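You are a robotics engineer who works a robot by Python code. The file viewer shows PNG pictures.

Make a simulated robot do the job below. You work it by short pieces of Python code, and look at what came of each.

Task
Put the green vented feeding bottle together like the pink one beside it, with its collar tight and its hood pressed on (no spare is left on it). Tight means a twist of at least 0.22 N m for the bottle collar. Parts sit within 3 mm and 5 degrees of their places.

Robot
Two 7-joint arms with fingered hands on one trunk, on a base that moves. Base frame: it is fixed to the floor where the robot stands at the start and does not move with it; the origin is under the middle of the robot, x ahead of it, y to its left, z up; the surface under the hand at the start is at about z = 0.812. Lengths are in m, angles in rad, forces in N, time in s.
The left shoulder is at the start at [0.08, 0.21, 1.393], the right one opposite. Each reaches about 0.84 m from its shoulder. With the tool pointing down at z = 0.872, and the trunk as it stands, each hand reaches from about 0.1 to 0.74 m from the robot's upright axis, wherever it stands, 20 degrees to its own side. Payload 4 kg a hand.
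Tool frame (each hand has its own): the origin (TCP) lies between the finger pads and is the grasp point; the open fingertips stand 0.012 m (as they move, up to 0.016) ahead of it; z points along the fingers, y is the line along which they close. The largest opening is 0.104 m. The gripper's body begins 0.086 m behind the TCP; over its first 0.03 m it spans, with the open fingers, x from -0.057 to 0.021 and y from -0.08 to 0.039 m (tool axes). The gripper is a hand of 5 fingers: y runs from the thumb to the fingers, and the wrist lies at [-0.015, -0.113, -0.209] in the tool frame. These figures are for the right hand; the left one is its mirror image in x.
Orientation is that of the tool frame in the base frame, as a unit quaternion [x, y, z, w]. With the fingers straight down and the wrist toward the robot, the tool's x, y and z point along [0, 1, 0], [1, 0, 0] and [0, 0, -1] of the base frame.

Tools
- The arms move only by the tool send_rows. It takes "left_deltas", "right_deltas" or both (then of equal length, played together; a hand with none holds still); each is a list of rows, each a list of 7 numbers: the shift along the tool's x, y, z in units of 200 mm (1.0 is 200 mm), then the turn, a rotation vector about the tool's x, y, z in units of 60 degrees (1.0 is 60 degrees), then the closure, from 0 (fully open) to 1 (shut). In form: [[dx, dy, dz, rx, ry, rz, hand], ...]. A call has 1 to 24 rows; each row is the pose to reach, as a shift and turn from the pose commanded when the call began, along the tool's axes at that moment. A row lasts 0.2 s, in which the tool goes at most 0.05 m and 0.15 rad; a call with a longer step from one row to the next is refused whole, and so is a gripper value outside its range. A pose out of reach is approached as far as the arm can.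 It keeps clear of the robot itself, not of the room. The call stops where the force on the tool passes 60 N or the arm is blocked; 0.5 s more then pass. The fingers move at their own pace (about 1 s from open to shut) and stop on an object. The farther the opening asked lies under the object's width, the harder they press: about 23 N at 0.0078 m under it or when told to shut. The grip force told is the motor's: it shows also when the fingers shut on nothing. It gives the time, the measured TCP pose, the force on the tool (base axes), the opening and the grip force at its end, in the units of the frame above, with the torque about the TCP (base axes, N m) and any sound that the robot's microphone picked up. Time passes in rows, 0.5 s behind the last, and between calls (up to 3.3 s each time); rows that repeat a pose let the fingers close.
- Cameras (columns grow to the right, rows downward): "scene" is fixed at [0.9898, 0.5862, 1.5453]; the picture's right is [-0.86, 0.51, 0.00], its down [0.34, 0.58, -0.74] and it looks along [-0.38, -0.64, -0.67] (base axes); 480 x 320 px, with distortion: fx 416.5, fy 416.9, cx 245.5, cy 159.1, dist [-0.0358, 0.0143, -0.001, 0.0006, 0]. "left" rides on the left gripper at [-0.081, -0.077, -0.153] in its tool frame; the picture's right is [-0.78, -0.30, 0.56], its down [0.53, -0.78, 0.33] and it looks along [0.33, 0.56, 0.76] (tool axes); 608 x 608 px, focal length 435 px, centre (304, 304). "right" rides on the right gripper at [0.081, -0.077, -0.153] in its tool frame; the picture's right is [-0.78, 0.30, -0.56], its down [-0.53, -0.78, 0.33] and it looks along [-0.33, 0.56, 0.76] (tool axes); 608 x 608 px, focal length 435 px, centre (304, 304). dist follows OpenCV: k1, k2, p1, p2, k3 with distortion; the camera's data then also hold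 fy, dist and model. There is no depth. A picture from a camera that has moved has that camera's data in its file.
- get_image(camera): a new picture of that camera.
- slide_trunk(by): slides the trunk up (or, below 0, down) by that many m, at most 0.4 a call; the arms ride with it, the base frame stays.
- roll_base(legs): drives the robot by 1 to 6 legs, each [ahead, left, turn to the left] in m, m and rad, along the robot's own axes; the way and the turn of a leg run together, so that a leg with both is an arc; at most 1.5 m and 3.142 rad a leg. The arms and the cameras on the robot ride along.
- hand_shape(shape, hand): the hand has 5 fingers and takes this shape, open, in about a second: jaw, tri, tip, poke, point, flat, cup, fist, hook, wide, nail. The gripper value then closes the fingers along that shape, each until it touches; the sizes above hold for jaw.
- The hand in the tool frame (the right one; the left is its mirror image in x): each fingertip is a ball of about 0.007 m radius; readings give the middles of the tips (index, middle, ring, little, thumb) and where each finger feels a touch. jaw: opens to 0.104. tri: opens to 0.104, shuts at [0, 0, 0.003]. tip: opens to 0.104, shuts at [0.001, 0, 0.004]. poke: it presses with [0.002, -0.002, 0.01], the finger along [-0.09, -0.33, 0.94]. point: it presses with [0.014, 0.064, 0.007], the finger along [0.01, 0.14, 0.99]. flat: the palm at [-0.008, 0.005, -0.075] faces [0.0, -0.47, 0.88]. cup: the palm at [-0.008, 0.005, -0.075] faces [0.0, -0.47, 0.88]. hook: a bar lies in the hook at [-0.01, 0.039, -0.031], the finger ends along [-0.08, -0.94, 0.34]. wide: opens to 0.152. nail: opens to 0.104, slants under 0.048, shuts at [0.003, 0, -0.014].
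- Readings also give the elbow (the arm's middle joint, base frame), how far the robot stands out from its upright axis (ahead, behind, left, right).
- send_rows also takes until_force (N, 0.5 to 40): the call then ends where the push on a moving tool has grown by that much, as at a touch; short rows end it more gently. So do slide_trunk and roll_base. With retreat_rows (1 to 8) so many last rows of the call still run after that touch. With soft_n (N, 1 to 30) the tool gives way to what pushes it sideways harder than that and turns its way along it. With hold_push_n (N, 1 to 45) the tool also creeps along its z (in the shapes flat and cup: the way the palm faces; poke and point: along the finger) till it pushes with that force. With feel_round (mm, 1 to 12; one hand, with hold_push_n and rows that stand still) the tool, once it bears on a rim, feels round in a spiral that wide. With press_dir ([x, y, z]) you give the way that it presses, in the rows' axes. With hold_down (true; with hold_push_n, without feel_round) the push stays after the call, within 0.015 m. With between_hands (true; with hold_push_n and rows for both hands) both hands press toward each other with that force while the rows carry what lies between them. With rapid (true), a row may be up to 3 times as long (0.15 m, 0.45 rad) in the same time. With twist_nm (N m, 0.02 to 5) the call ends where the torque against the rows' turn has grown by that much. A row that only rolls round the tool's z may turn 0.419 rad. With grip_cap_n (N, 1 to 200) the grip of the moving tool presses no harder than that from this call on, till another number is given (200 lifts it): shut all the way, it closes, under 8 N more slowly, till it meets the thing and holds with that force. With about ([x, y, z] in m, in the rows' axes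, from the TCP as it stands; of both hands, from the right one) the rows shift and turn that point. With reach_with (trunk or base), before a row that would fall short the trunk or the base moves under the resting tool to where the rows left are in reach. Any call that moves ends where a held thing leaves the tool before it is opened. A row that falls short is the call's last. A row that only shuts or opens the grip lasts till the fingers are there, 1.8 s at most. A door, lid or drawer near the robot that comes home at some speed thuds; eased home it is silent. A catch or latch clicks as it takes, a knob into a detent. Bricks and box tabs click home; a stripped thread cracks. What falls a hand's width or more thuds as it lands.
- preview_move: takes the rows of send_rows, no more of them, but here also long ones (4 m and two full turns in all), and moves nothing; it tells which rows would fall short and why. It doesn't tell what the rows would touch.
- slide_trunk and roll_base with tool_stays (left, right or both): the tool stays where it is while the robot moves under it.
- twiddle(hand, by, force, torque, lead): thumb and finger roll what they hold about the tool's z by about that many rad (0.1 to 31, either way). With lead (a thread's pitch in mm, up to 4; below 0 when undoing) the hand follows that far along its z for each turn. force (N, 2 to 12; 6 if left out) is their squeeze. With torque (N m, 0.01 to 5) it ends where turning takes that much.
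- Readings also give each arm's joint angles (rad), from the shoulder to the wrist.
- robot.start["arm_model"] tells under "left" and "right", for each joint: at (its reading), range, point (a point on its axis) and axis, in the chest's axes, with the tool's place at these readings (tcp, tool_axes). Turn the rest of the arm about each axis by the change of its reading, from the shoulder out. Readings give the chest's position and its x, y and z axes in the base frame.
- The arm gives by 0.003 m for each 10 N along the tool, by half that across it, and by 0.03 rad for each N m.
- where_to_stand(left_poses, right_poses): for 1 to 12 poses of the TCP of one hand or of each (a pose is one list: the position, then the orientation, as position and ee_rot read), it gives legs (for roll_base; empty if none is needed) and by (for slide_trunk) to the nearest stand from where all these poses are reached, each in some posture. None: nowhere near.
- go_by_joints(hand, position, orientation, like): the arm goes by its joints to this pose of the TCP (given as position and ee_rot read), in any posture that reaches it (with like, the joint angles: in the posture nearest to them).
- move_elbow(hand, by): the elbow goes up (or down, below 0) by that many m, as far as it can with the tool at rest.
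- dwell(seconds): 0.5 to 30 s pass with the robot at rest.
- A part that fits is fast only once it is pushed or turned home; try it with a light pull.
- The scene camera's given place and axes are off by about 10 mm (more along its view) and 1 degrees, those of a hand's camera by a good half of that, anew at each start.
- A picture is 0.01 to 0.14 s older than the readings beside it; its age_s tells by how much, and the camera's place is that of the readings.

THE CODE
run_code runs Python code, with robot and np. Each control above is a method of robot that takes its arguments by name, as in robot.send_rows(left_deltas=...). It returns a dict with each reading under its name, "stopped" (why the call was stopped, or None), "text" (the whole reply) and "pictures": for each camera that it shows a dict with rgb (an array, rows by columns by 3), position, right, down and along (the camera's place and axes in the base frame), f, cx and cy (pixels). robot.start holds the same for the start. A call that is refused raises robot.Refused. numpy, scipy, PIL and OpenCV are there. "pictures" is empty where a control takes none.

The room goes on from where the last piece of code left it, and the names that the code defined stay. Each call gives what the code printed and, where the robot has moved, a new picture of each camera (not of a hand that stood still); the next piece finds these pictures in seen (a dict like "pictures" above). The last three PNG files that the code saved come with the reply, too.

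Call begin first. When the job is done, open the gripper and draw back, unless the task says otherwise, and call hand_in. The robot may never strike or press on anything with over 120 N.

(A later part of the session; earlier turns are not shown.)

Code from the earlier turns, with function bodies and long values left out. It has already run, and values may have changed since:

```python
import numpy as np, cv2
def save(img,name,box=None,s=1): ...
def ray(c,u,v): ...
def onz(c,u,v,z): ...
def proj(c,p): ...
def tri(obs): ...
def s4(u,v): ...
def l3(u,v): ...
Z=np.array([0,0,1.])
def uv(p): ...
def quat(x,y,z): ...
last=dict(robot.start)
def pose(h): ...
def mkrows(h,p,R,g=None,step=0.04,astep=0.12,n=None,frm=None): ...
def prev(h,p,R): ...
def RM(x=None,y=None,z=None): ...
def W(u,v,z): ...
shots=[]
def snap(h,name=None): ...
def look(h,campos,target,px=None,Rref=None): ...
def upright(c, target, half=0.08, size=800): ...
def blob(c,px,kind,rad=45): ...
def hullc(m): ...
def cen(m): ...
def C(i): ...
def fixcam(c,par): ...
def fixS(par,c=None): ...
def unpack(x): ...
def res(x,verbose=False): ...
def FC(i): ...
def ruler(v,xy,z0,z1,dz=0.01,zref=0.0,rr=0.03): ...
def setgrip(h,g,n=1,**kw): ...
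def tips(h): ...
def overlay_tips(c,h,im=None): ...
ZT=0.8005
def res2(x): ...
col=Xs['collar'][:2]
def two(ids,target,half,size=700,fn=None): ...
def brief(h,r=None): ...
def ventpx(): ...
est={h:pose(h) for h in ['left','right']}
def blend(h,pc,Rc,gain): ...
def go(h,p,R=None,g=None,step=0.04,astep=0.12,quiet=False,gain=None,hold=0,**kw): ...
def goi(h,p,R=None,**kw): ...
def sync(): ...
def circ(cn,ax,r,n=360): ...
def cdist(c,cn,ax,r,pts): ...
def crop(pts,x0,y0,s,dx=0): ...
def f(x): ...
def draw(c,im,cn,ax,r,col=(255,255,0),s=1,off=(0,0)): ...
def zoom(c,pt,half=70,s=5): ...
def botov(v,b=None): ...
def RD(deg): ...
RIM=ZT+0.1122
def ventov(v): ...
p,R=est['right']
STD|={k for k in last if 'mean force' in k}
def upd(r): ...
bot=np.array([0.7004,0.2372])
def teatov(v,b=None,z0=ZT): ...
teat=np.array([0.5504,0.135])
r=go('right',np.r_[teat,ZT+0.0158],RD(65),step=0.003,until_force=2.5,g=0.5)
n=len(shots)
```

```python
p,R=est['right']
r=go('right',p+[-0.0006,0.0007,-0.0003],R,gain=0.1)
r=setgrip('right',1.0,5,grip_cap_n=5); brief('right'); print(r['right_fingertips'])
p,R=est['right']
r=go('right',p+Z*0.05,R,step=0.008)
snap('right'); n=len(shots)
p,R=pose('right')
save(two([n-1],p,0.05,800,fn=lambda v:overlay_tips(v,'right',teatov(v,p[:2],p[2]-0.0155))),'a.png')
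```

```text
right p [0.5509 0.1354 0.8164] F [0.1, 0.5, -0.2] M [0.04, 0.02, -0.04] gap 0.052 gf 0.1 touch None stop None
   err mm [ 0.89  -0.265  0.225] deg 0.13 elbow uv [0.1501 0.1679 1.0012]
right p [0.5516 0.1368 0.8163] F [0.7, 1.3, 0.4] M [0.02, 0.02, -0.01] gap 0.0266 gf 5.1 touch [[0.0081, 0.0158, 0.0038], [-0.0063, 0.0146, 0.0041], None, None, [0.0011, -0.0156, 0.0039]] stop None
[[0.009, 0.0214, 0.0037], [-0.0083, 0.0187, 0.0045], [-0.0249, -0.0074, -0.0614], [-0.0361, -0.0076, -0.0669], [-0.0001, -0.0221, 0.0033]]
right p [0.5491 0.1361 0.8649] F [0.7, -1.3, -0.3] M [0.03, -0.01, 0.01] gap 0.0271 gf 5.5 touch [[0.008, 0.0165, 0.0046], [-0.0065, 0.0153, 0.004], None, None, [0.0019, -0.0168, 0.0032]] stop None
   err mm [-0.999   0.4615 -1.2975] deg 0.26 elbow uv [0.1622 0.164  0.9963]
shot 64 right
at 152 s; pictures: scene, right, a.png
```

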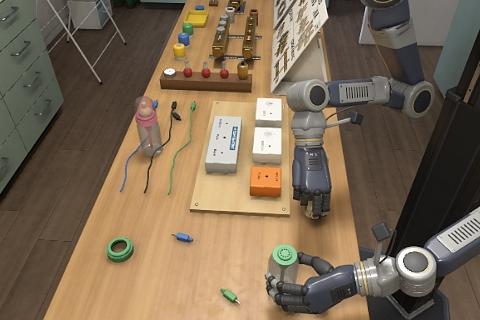

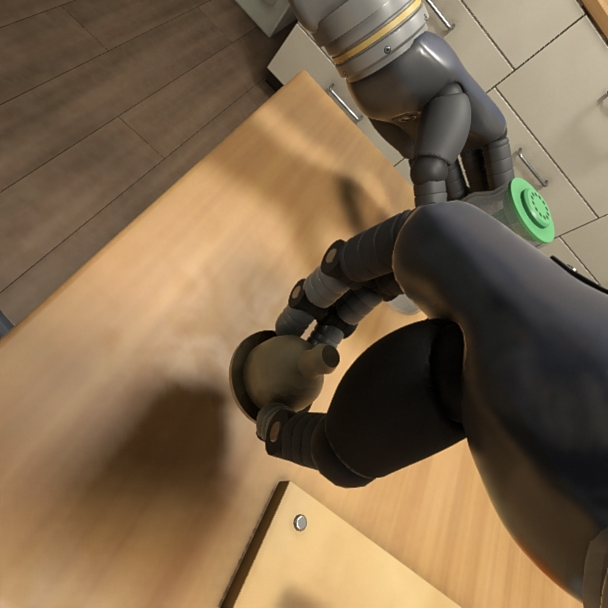

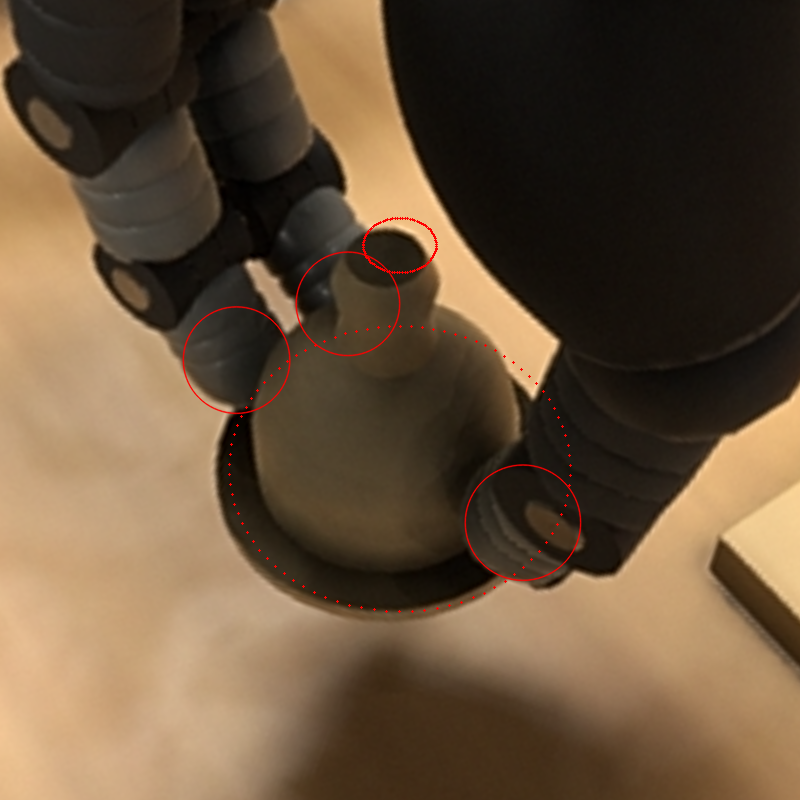

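```python
off=RD(65).apply([0.0013,0.0013,0])[:2]
r=go('right',[0.58,0.14,0.98],RD(65),step=0.03)
r=go('right',np.r_[bot-off,0.975],RD(65),step=0.025)
r=goi('right',np.r_[bot-off,RIM+0.029],RD(65),step=0.005,until_force=2.5)
snap('right'); snap('left'); n=len(shots)
def grid(v,cn):
    im=v['rgb'].copy()
    for s in np.arange(-30,31,5):
        q=proj(v,[cn+v['right']*s/1000])[0]
        cv2.line(im,(int(round(q[0])),im.shape[0]-(30 if s%10==0 else 15)),(int(round(q[0])),im.shape[0]),(255,0,0),1)
    return im
save(two([n-2,n-1],np.r_[bot,RIM+0.012],0.045,800,fn=lambda v:grid(v,np.r_[bot,RIM+0.012])),'a.png')
```

```text
right p [0.5795 0.1394 0.9811] F [0.1, 1.0, 0.5] M [0.0, -0.01, 0.01] gap 0.0271 gf 5.2 touch [[0.0082, 0.0164, 0.0032], [-0.0058, 0.0151, 0.0038], None, None, [0.0027, -0.0175, 0.0029]] stop None
   err mm [-0.5 -0.6  1.1] deg 0.56 elbow uv [0.3173 0.1496 0.9747]
right p [0.7014 0.2356 0.9742] F [-0.4, 0.0, 1.5] M [-0.02, 0.01, 0.01] gap 0.0246 gf 4.7 touch [[0.0082, 0.0161, 0.0039], [-0.0052, 0.0141, 0.0038], None, None, [0.0032, -0.0177, 0.0027]] stop None
   err mm [ 0.3712  0.1276 -0.8   ] deg 0.24 elbow uv [0.4494 0.2178 1.026 ]
right p [0.7015 0.2357 0.9402] F [-0.1, -0.5, 0.0] M [0.01, -0.01, -0.03] gap 0.0266 gf 5.1 touch [[0.0067, 0.0153, 0.0046], [-0.0057, 0.0141, 0.0039], None, None, [0.0014, -0.0166, 0.0033]] stop None
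   err mm [ 0.4712  0.2276 -1.5   ] deg 0.33 elbow uv [0.435  0.2036 1.0141]
shot 65 right
shot 66 left
at 157 s; pictures: scene, right, a.png
```

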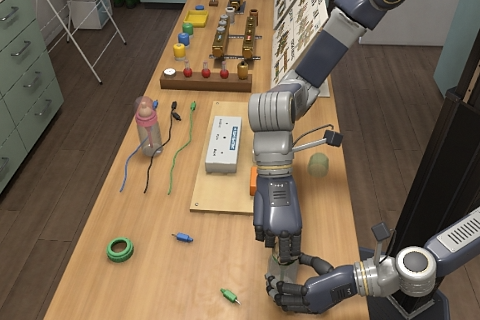

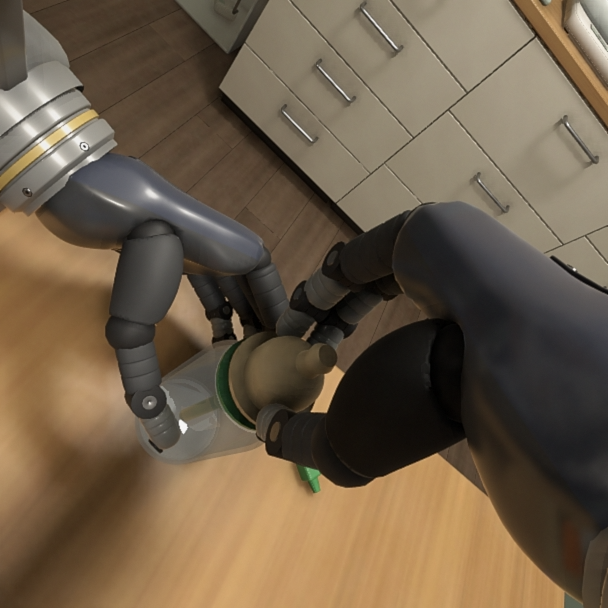

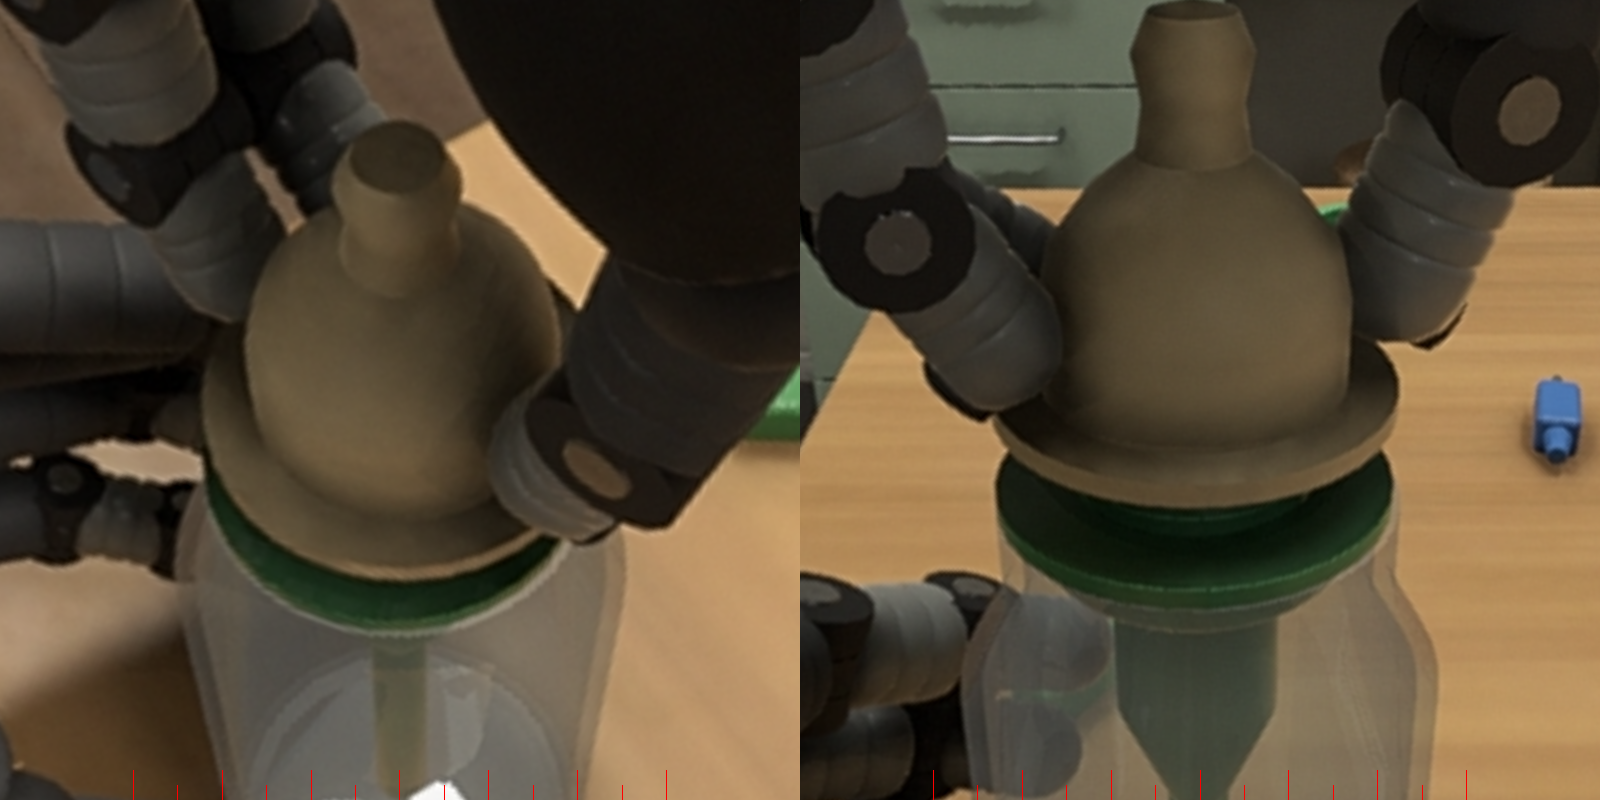

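```python
p,R=est['right']
r=go('right',np.r_[p[:2],RIM+0.0165],R,step=0.0008,until_force=2.0,gain=0.1); print(pose('right')[0][2]-RIM); brief('left')
snap('right'); snap('left'); n=len(shots)
save(two([n-2,n-1],np.r_[bot,RIM+0.012],0.045,800,fn=lambda v:grid(v,np.r_[bot,RIM+0.012])),'a.png')
```

```text
right p [0.7017 0.2362 0.9333] F [0.6, -0.6, 0.1] M [0.02, -0.01, 0.01] gap 0.0268 gf 5.3 touch [[0.0065, 0.0163, 0.0043], [-0.0058, 0.0145, 0.0032], None, None, [0.002, -0.017, 0.003]] stop stopped in row 13 (right hand): the force on the tool changed by as much as was asked; the commanded pose now lies on the row's line, as far along as the tool got
   err mm [0.5063 0.6479 4.1   ] deg 0.22 elbow uv [0.4279 0.2075 1.0126]
0.020600000000000063
left p [0.701  0.2351 0.8671] F [-0.7, -0.3, -0.4] M [0.05, 0.02, -0.01] gap 0.0477 gf 15.5 touch [[-0.0055, 0.025, 0.0027], [0.0105, 0.0277, 0.0028], [0.0264, 0.0266, 0.0026], None, [-0.0001, -0.0301, -0.0008]] stop stopped in row 13 (right hand): the force on the tool changed by as much as was asked; the commanded pose now lies on the row's line, as far along as the tool got
shot 67 right
shot 68 left
at 161 s; pictures: scene, right, a.png
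```

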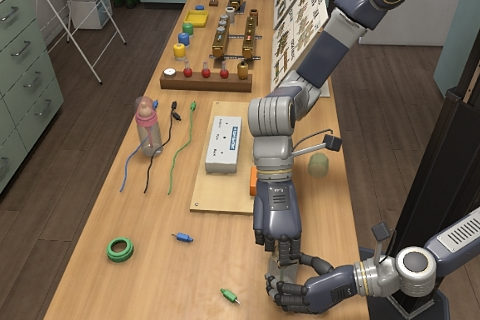

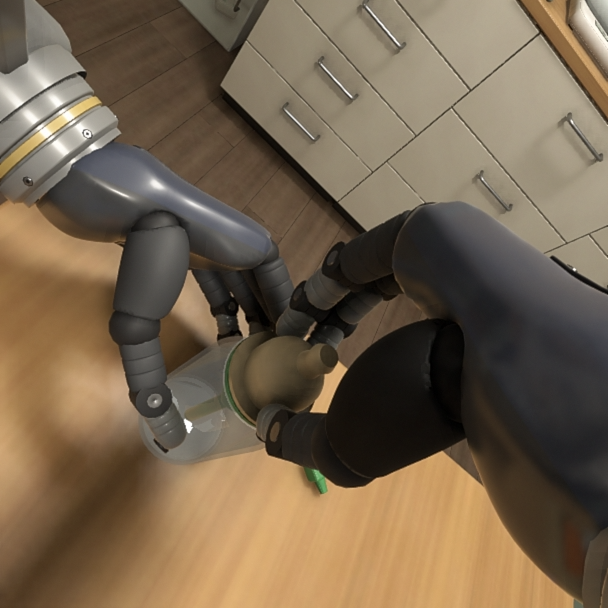

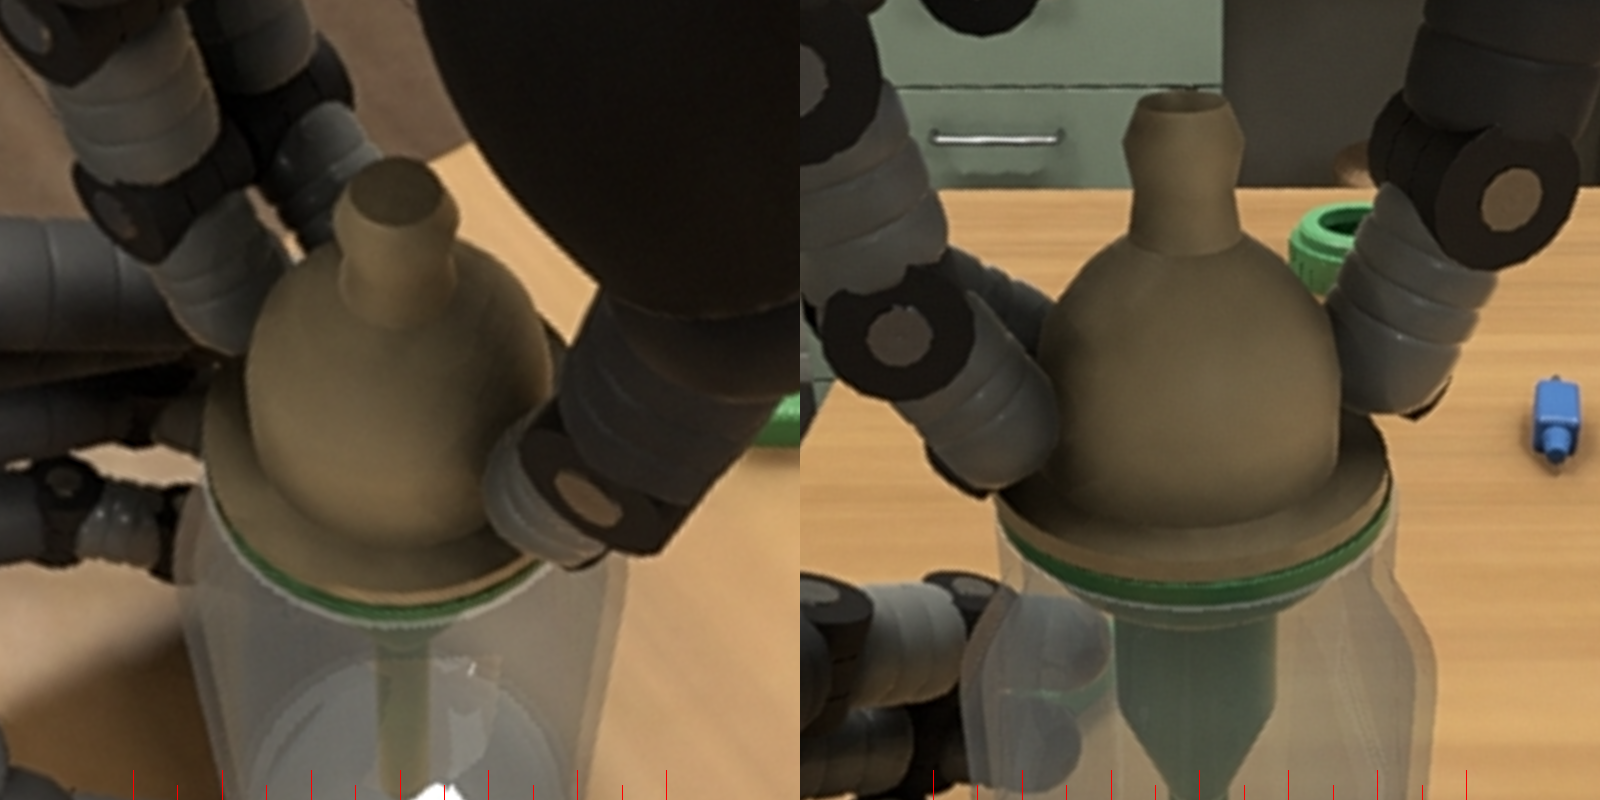

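```python
r=setgrip('right',0.62,2); r=setgrip('right',0.4,1)
r=go('right',np.r_[bot,1.0],RD(65),step=0.008)
snap('right'); snap('left'); n=len(shots)
save(two([n-2,n-1],np.r_[bot,RIM+0.012],0.045,800,fn=lambda v:grid(v,np.r_[bot,RIM+0.012])),'a.png')
for th in [0,20,40]: print(th,prev('right',np.r_[col,0.813],RD(th)))
```

```text
right p [0.6993 0.2366 0.9981] F [0.1, 0.6, 0.2] M [-0.02, 0.01, 0.0] gap 0.0619 gf 0.1 touch None stop None
   err mm [-1.1 -0.6 -1.9] deg 0.41 elbow uv [0.4555 0.2239 1.035 ]
shot 69 right
shot 70 left
0 every row is in reach
right fingertips at the last pose, as now bent (base frame): [[0.988, 0.001, 0.81], [0.988, -0.016, 0.81], [0.943, -0.033, 0.869], [0.942, -0.045, 0.876], [0.911, -0.008, 0.811]]
20 every row is in reach
right fingertips at the last pose, as now bent (base frame): [[0.983, 0.014, 0.81], [0.989, -0.002, 0.81], [0.952, -0.033, 0.869], [0.955, -0.045, 0.876], [0.913, -0.021, 0.811]]
40 right hand would fall short: row 8 (row 8: joint 4 at its end (1 is at the shoulder); short by 0.005 m and 0.0 rad; the last pose is in reach with the trunk moved by -0.05 m; with reach_with the robot looks for a place from which the rows are in reach)
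right fingertips at the last pose, as now bent (base frame): [[0.973, 0.024, 0.81], [0.984, 0.011, 0.81], [0.961, -0.031, 0.869], [0.968, -0.041, 0.876], [0.92, -0.033, 0.811]]
at 165 s; pictures: scene, right, a.png
```

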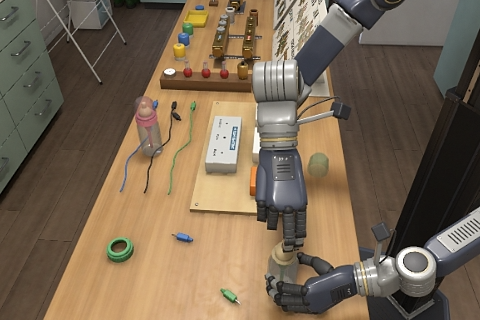

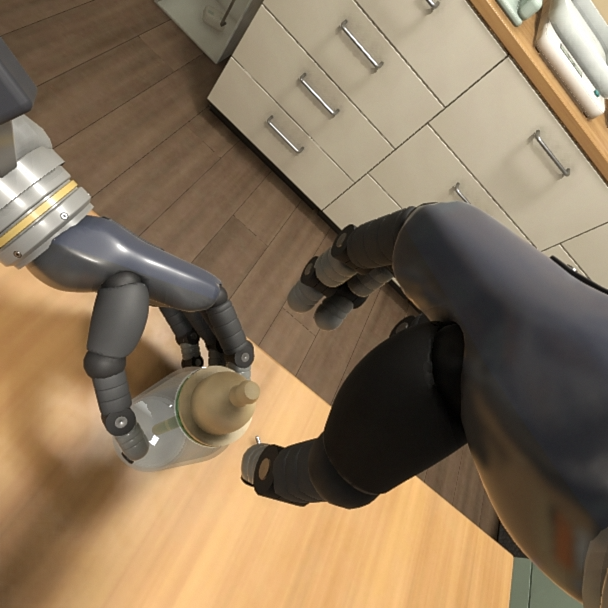

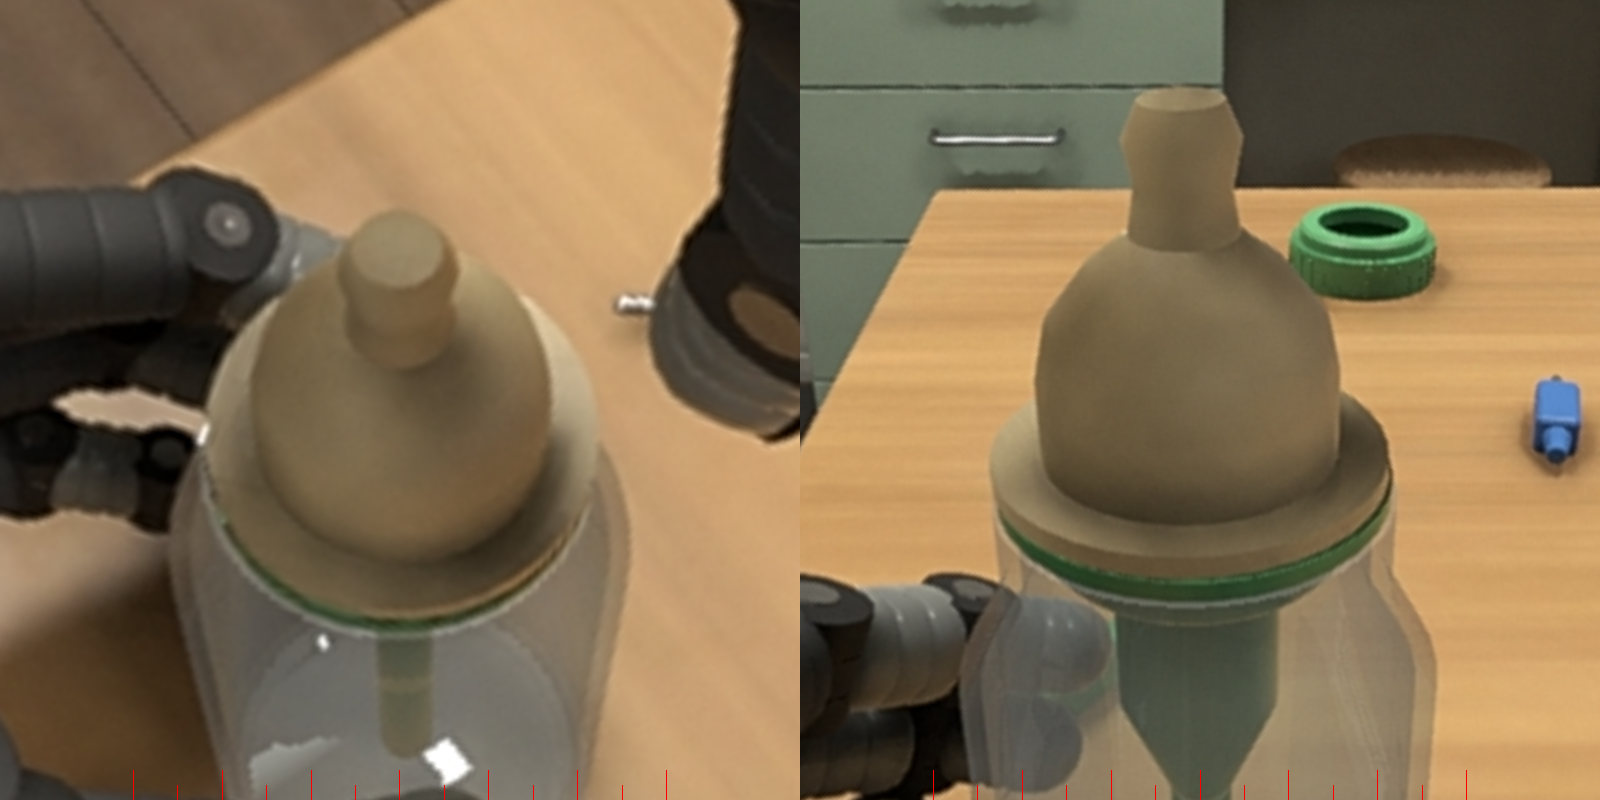

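```python
r=go('right',[0.80,0.08,1.0],RD(30),g=0.25)
r=go('right',np.r_[col,0.90],RD(5),step=0.03); snap('right'); print(r['right_joint angles'])
r=goi('right',np.r_[col,0.85],RD(5),step=0.01); snap('right'); print(r['right_joint angles'])
n=len(shots)
def colov(v,b=None,z0=ZT,ax=Z):
    b=col if b is None else b
    im=v['rgb'].copy()
    for z,rr in [(0.0,0.0277),(0.0215,0.0168)]: draw(v,im,np.r_[b,z0]+ax*z,ax,rr,(255,0,0))
    return im
save(two([n-2,n-1],np.r_[col,ZT+0.01],0.05,800,fn=colov),'a.png')
```

```text
right p [0.8    0.0783 0.9997] F [0.2, -0.1, -0.6] M [0.0, -0.04, 0.04] gap 0.0789 gf 0.0 touch None stop None
   err mm [ 0.  -1.7 -0.3] deg 0.26 elbow uv [0.4637 0.1809 1.033 ]
right p [ 0.9511 -0.0073  0.9008] F [-0.2, -0.4, 0.1] M [-0.02, 0.02, -0.01] gap 0.0789 gf 0.1 touch None stop None
   err mm [ 1.5083 -0.0218  0.8   ] deg 0.35 elbow uv [0.5001 0.2252 1.0746]
shot 71 right
[0.258, 0.911, -0.571, 0.815, 0.407, -0.99, 0.063]
right p [ 0.949  -0.0065  0.8503] F [-0.5, -0.5, -1.0] M [0.04, -0.02, -0.01] gap 0.0789 gf 0.0 touch None stop None
   err mm [-0.5917  0.7782  0.3   ] deg 0.34 elbow uv [0.4916 0.2273 1.0645]
shot 72 right
[0.23, 0.871, -0.567, 0.7, 0.391, -0.843, 0.052]
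at 171 s; pictures: scene, right, a.png
```

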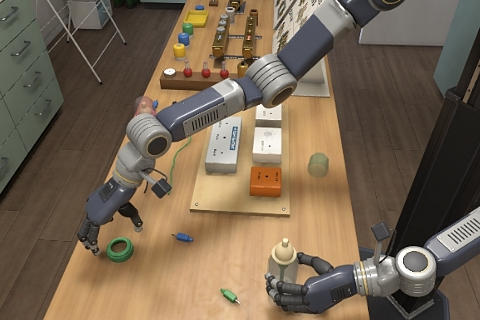

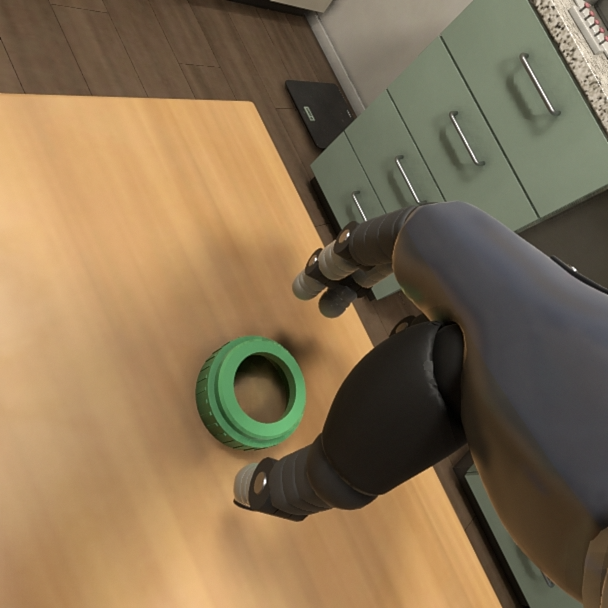

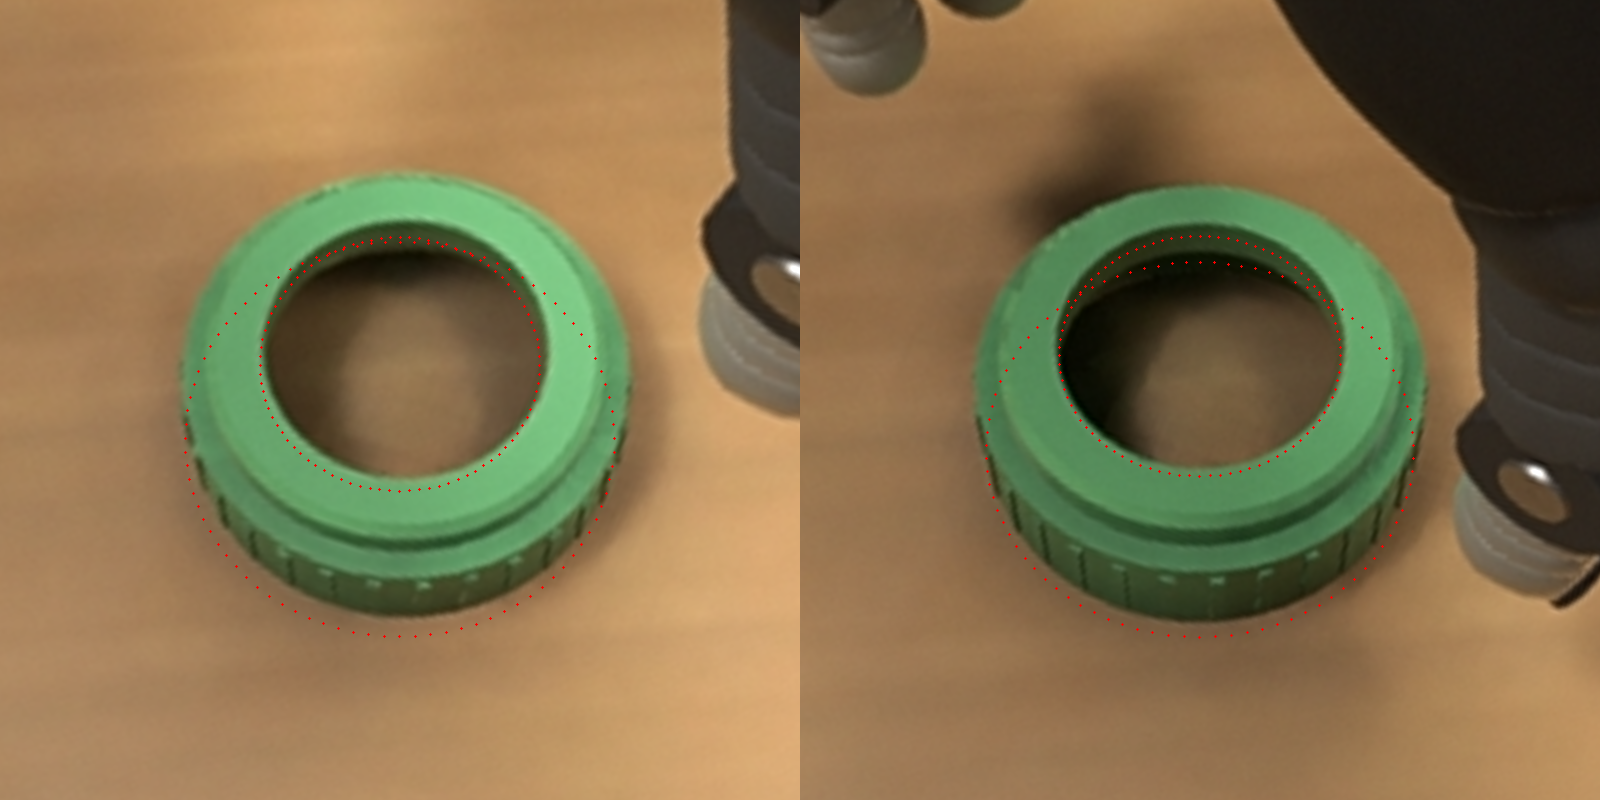

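```python
col=col+np.array([0.0004,-0.0006])
r=go('right',np.r_[col,0.825],RD(5),step=0.005,until_force=2.5)
r=go('right',np.r_[col,0.809],RD(5),step=0.001,until_force=2.0)
ztouch=pose('right')[0][2]
r=go('right',np.r_[col,est['right'][0][2]+0.002],RD(5))
snap('right'); snap('left'); n=len(shots)
save(two([n-2,n-1],np.r_[col,ZT+0.01],0.06,800,fn=lambda v:overlay_tips(v,'right',colov(v))),'a.png')
```

```text
right p [ 0.9497 -0.0072  0.8251] F [-0.4, -0.3, -0.3] M [-0.02, -0.01, 0.01] gap 0.0789 gf 0.1 touch None stop None
   err mm [-0.2917  0.6782  0.1   ] deg 0.34 elbow uv [0.4884 0.2342 1.063 ]
right p [ 0.9515 -0.0074  0.8131] F [0.7, 0.1, 1.7] M [-0.04, -0.09, 0.02] gap 0.0787 gf 0.0 touch [None, [-0.0121, 0.0471, 0.0119], None, None, None] stop stopped in row 17 (right hand): the force on the tool changed by as much as was asked; the commanded pose now lies on the row's line, as far along as the tool got
   err mm [1.5083 0.4782 4.1   ] deg 0.19 elbow uv [0.4881 0.2388 1.0671]
right p [ 0.9488 -0.008   0.8135] F [-0.4, 0.1, 0.1] M [0.02, -0.02, -0.01] gap 0.0794 gf 0.1 touch None stop None
   err mm [-1.1917 -0.1218 -1.6   ] deg 0.24 elbow uv [0.4876 0.2355 1.0642]
shot 73 right
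shot 74 left
at 177 s; pictures: scene, right, a.png
```

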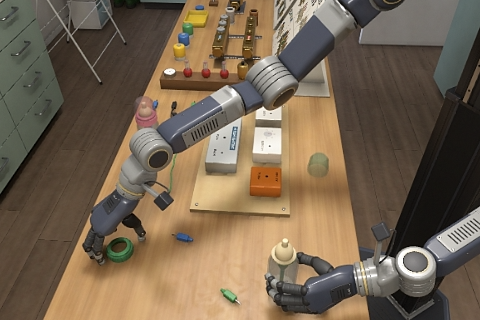

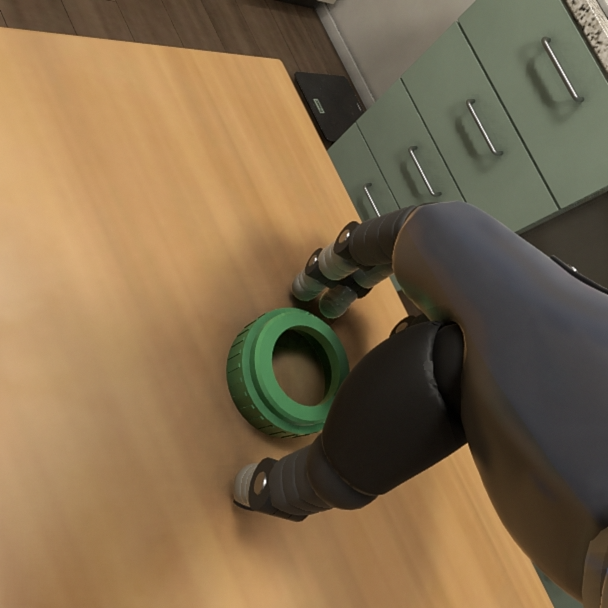

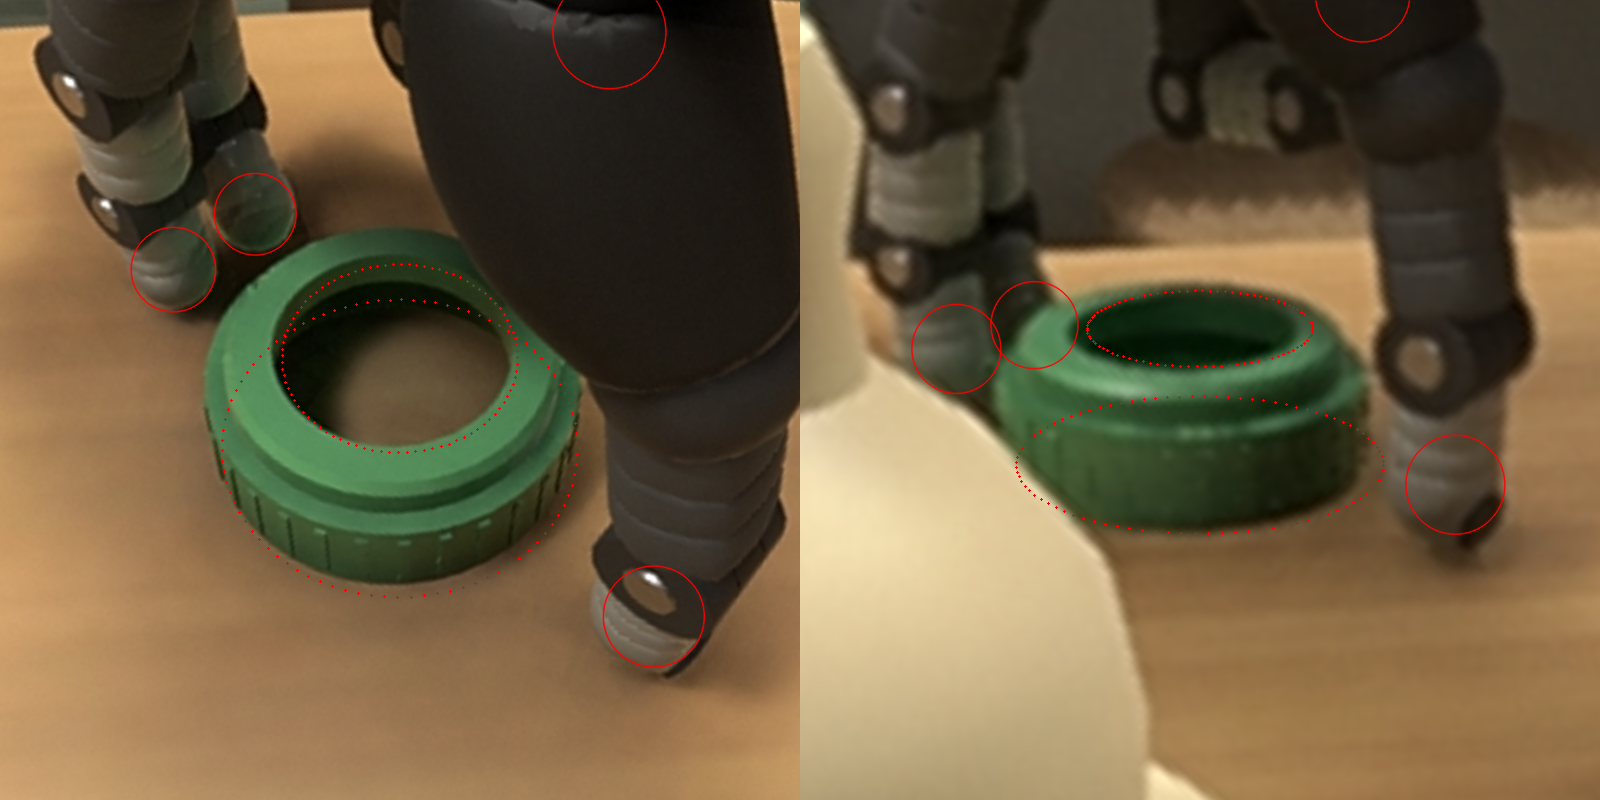

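```python
p,R=est['right']
r=go('right',p+[0.0015,0.0,0.0],R,gain=0.1)
r=setgrip('right',1.0,5,grip_cap_n=6); brief('right')
r=setgrip('right',1.0,3,grip_cap_n=12); brief('right'); print(r['right_fingertips'])
p,R=est['right']
r=go('right',p+Z*0.05,R,step=0.008)
snap('right'); snap('left'); n=len(shots)
p,R=pose('right')
save(two([n-2,n-1],p,0.06,800,fn=lambda v:overlay_tips(v,'right',colov(v,p[:2],p[2]-0.013))),'a.png')
```

```text
right p [ 0.9492 -0.008   0.8146] F [0.3, 0.5, -0.2] M [0.01, 0.04, 0.01] gap 0.0787 gf 0.1 touch None stop None
   err mm [-1.8746 -0.0792  0.06  ] deg 0.19 elbow uv [0.4915 0.24   1.0635]
right p [ 0.9492 -0.0079  0.8146] F [0.0, 0.3, 1.2] M [-0.01, -0.01, 0.0] gap 0.0475 gf 5.5 touch [[0.0076, 0.0251, 0.0037], [-0.0074, 0.0235, 0.0039], None, None, [0.0003, -0.0296, 0.0032]] stop None
right p [ 0.9493 -0.0079  0.8147] F [0.3, 0.6, -0.1] M [0.0, 0.01, -0.03] gap 0.0463 gf 11.7 touch [[0.0067, 0.0246, 0.0036], [-0.0083, 0.0246, 0.0042], None, None, [0.0, -0.0293, 0.0031]] stop None
[[0.008, 0.029, 0.0045], [-0.0089, 0.0287, 0.0039], [-0.0251, -0.0042, -0.0652], [-0.0368, -0.0065, -0.0702], [0.0009, -0.0335, 0.0027]]
right p [ 0.9498 -0.0088  0.8642] F [-1.0, -1.4, -1.1] M [-0.04, 0.02, 0.0] gap 0.0463 gf 11.8 touch [[0.0064, 0.0249, 0.0039], [-0.0085, 0.024, 0.0036], None, None, [0.0001, -0.0288, 0.0029]] stop None
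   err mm [-1.0871 -0.8713 -0.346 ] deg 0.17 elbow uv [0.4944 0.228  1.0695]
shot 75 right
shot 76 left
at 183 s; pictures: scene, right, a.png
```

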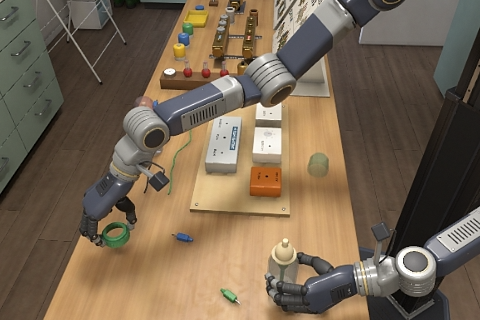

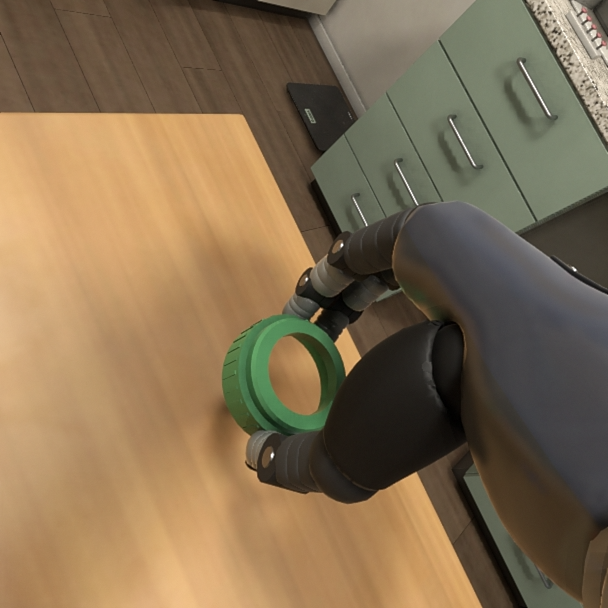

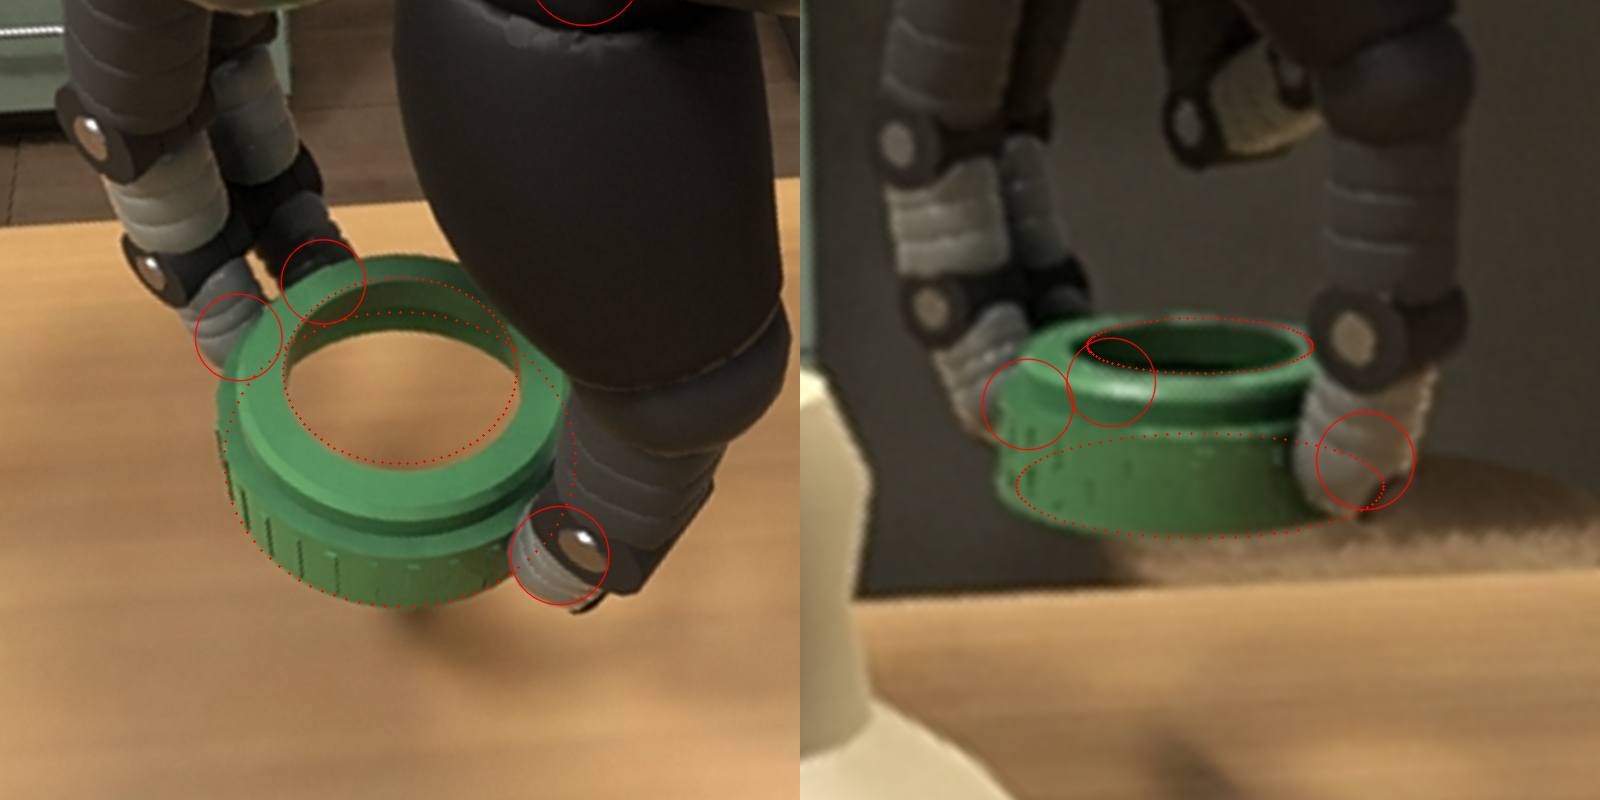

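```python
r=go('right',[0.88,0.03,0.99],RD(15),step=0.03)
r=go('right',[0.76,0.17,1.005],RD(70),step=0.03); print(r['right_joint angles'])
for th in [110,130,150]: print(th,prev('right',np.r_[bot,0.99],RD(th)).split('\n')[0])
r=go('right',np.r_[bot,0.995],RD(125),step=0.02); print(r['right_joint angles'])
r=goi('right',np.r_[bot,0.98],RD(125),step=0.01)
snap('right'); snap('left'); n=len(shots)
save(two([n-2,n-1],np.r_[bot,RIM+0.03],0.055,800,fn=lambda v:grid(v,np.r_[bot,RIM+0.03])),'a.png')
```

```text
right p [0.8787 0.0318 0.99  ] F [0.9, 0.1, 0.0] M [0.01, -0.01, 0.0] gap 0.0463 gf 12.1 touch [[0.007, 0.0257, 0.004], [-0.0082, 0.0243, 0.0038], None, None, [0.0008, -0.0289, 0.0035]] stop None
   err mm [-1.3  1.8  0. ] deg 0.34 elbow uv [0.4842 0.2042 1.055 ]
right p [0.761  0.1696 1.0049] F [-0.2, 0.1, 0.5] M [0.0, -0.01, -0.01] gap 0.0463 gf 11.5 touch [[0.007, 0.0247, 0.004], [-0.0081, 0.0234, 0.0049], None, None, [0.0004, -0.0291, 0.0034]] stop None
   err mm [ 1.  -0.4 -0.1] deg 0.36 elbow uv [0.4803 0.2207 1.0476]
[0.246, 0.798, -0.656, 1.478, 0.918, -1.573, -0.588]
110 every row is in reach
130 every row is in reach
150 every row is in reach
right p [0.6984 0.2377 0.995 ] F [-0.4, 0.1, -0.6] M [-0.02, -0.02, 0.01] gap 0.0457 gf 11.9 touch [[0.008, 0.0238, 0.0041], [-0.0083, 0.0239, 0.0041], None, None, [0.0011, -0.029, 0.0028]] stop None
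   err mm [-2.   0.5  0. ] deg 0.32 elbow uv [0.4941 0.2832 1.0898]
[0.016, 0.976, -0.735, 1.145, 1.293, -1.796, -1.311]
right p [0.7019 0.2369 0.98  ] F [0.5, 0.3, -0.1] M [0.04, -0.01, 0.03] gap 0.0454 gf 12.5 touch [[0.0079, 0.0248, 0.0043], [-0.0089, 0.024, 0.0036], None, None, [0.0012, -0.0298, 0.0034]] stop None
   err mm [ 1.5 -0.3  0. ] deg 0.33 elbow uv [0.4899 0.2766 1.0843]
shot 77 right
shot 78 left
at 190 s; pictures: scene, right, a.png
```

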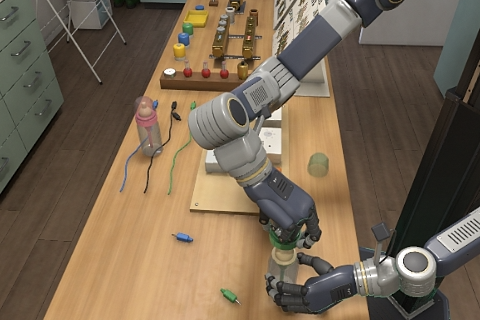

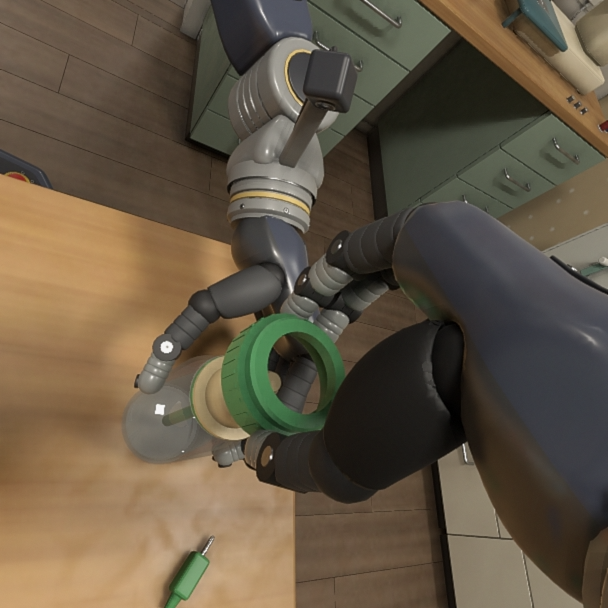

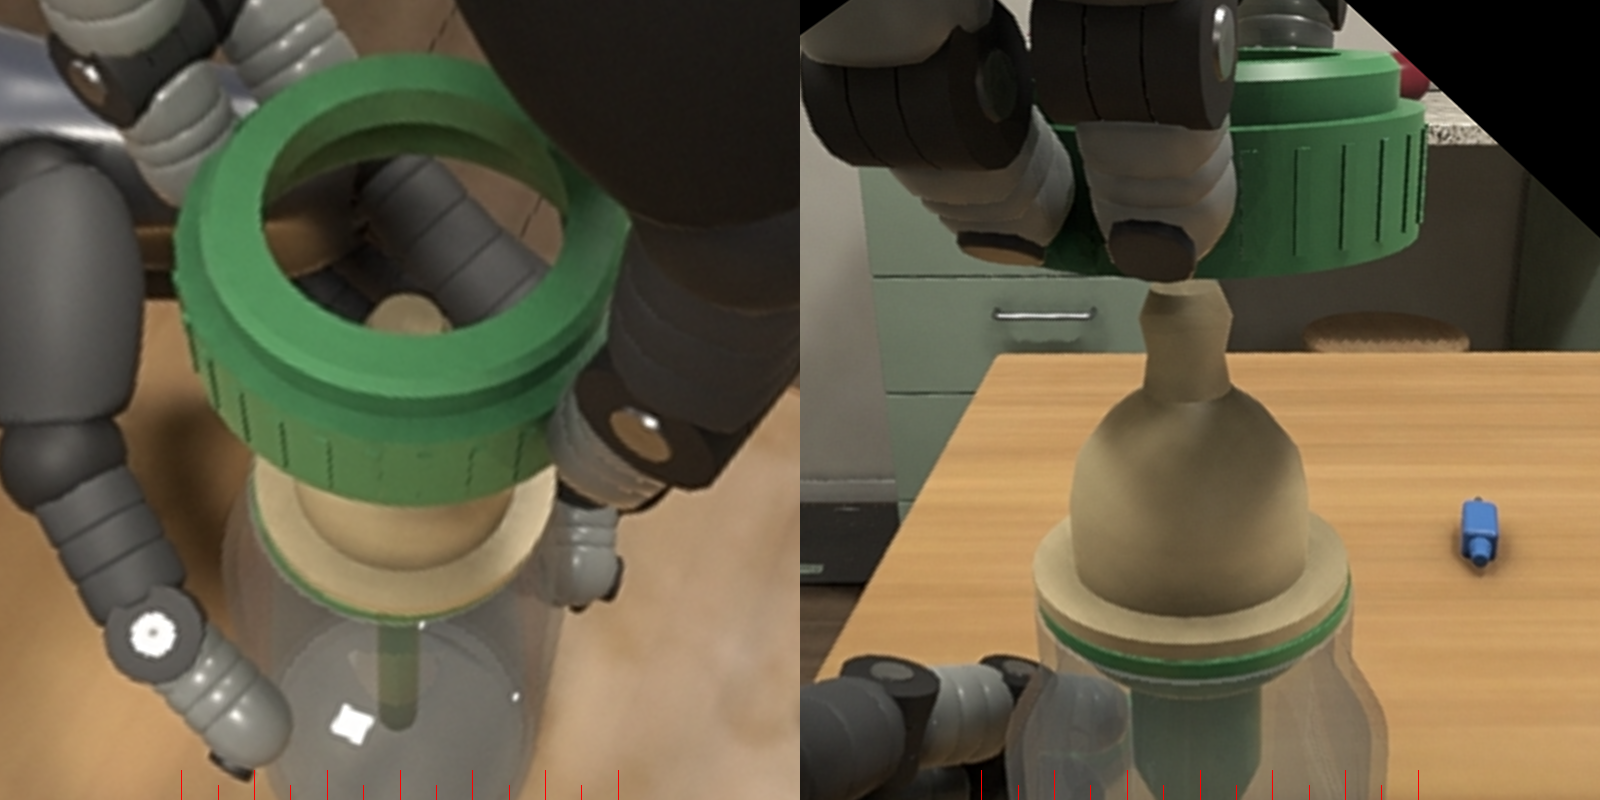

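```python
r=go('right',np.r_[bot+[-0.0005,0.0005],RIM+0.026],RD(125),step=0.004,until_force=2.5)
snap('right'); snap('left'); n=len(shots)
save(two([n-2,n-1],np.r_[bot,RIM+0.012],0.045,800,fn=lambda v:grid(v,np.r_[bot,RIM+0.012])),'a.png')
```

```text
right p [0.6989 0.2369 0.9377] F [-0.2, 0.1, -0.2] M [-0.04, -0.03, 0.04] gap 0.0459 gf 11.8 touch [[0.0069, 0.0251, 0.0047], [-0.0077, 0.0241, 0.004], None, None, [0.0015, -0.0291, 0.0027]] stop None
   err mm [-1.  -0.8 -1. ] deg 0.42 elbow uv [0.4785 0.273  1.0715]
shot 79 right
shot 80 left
at 193 s; pictures: scene, right, a.png
```

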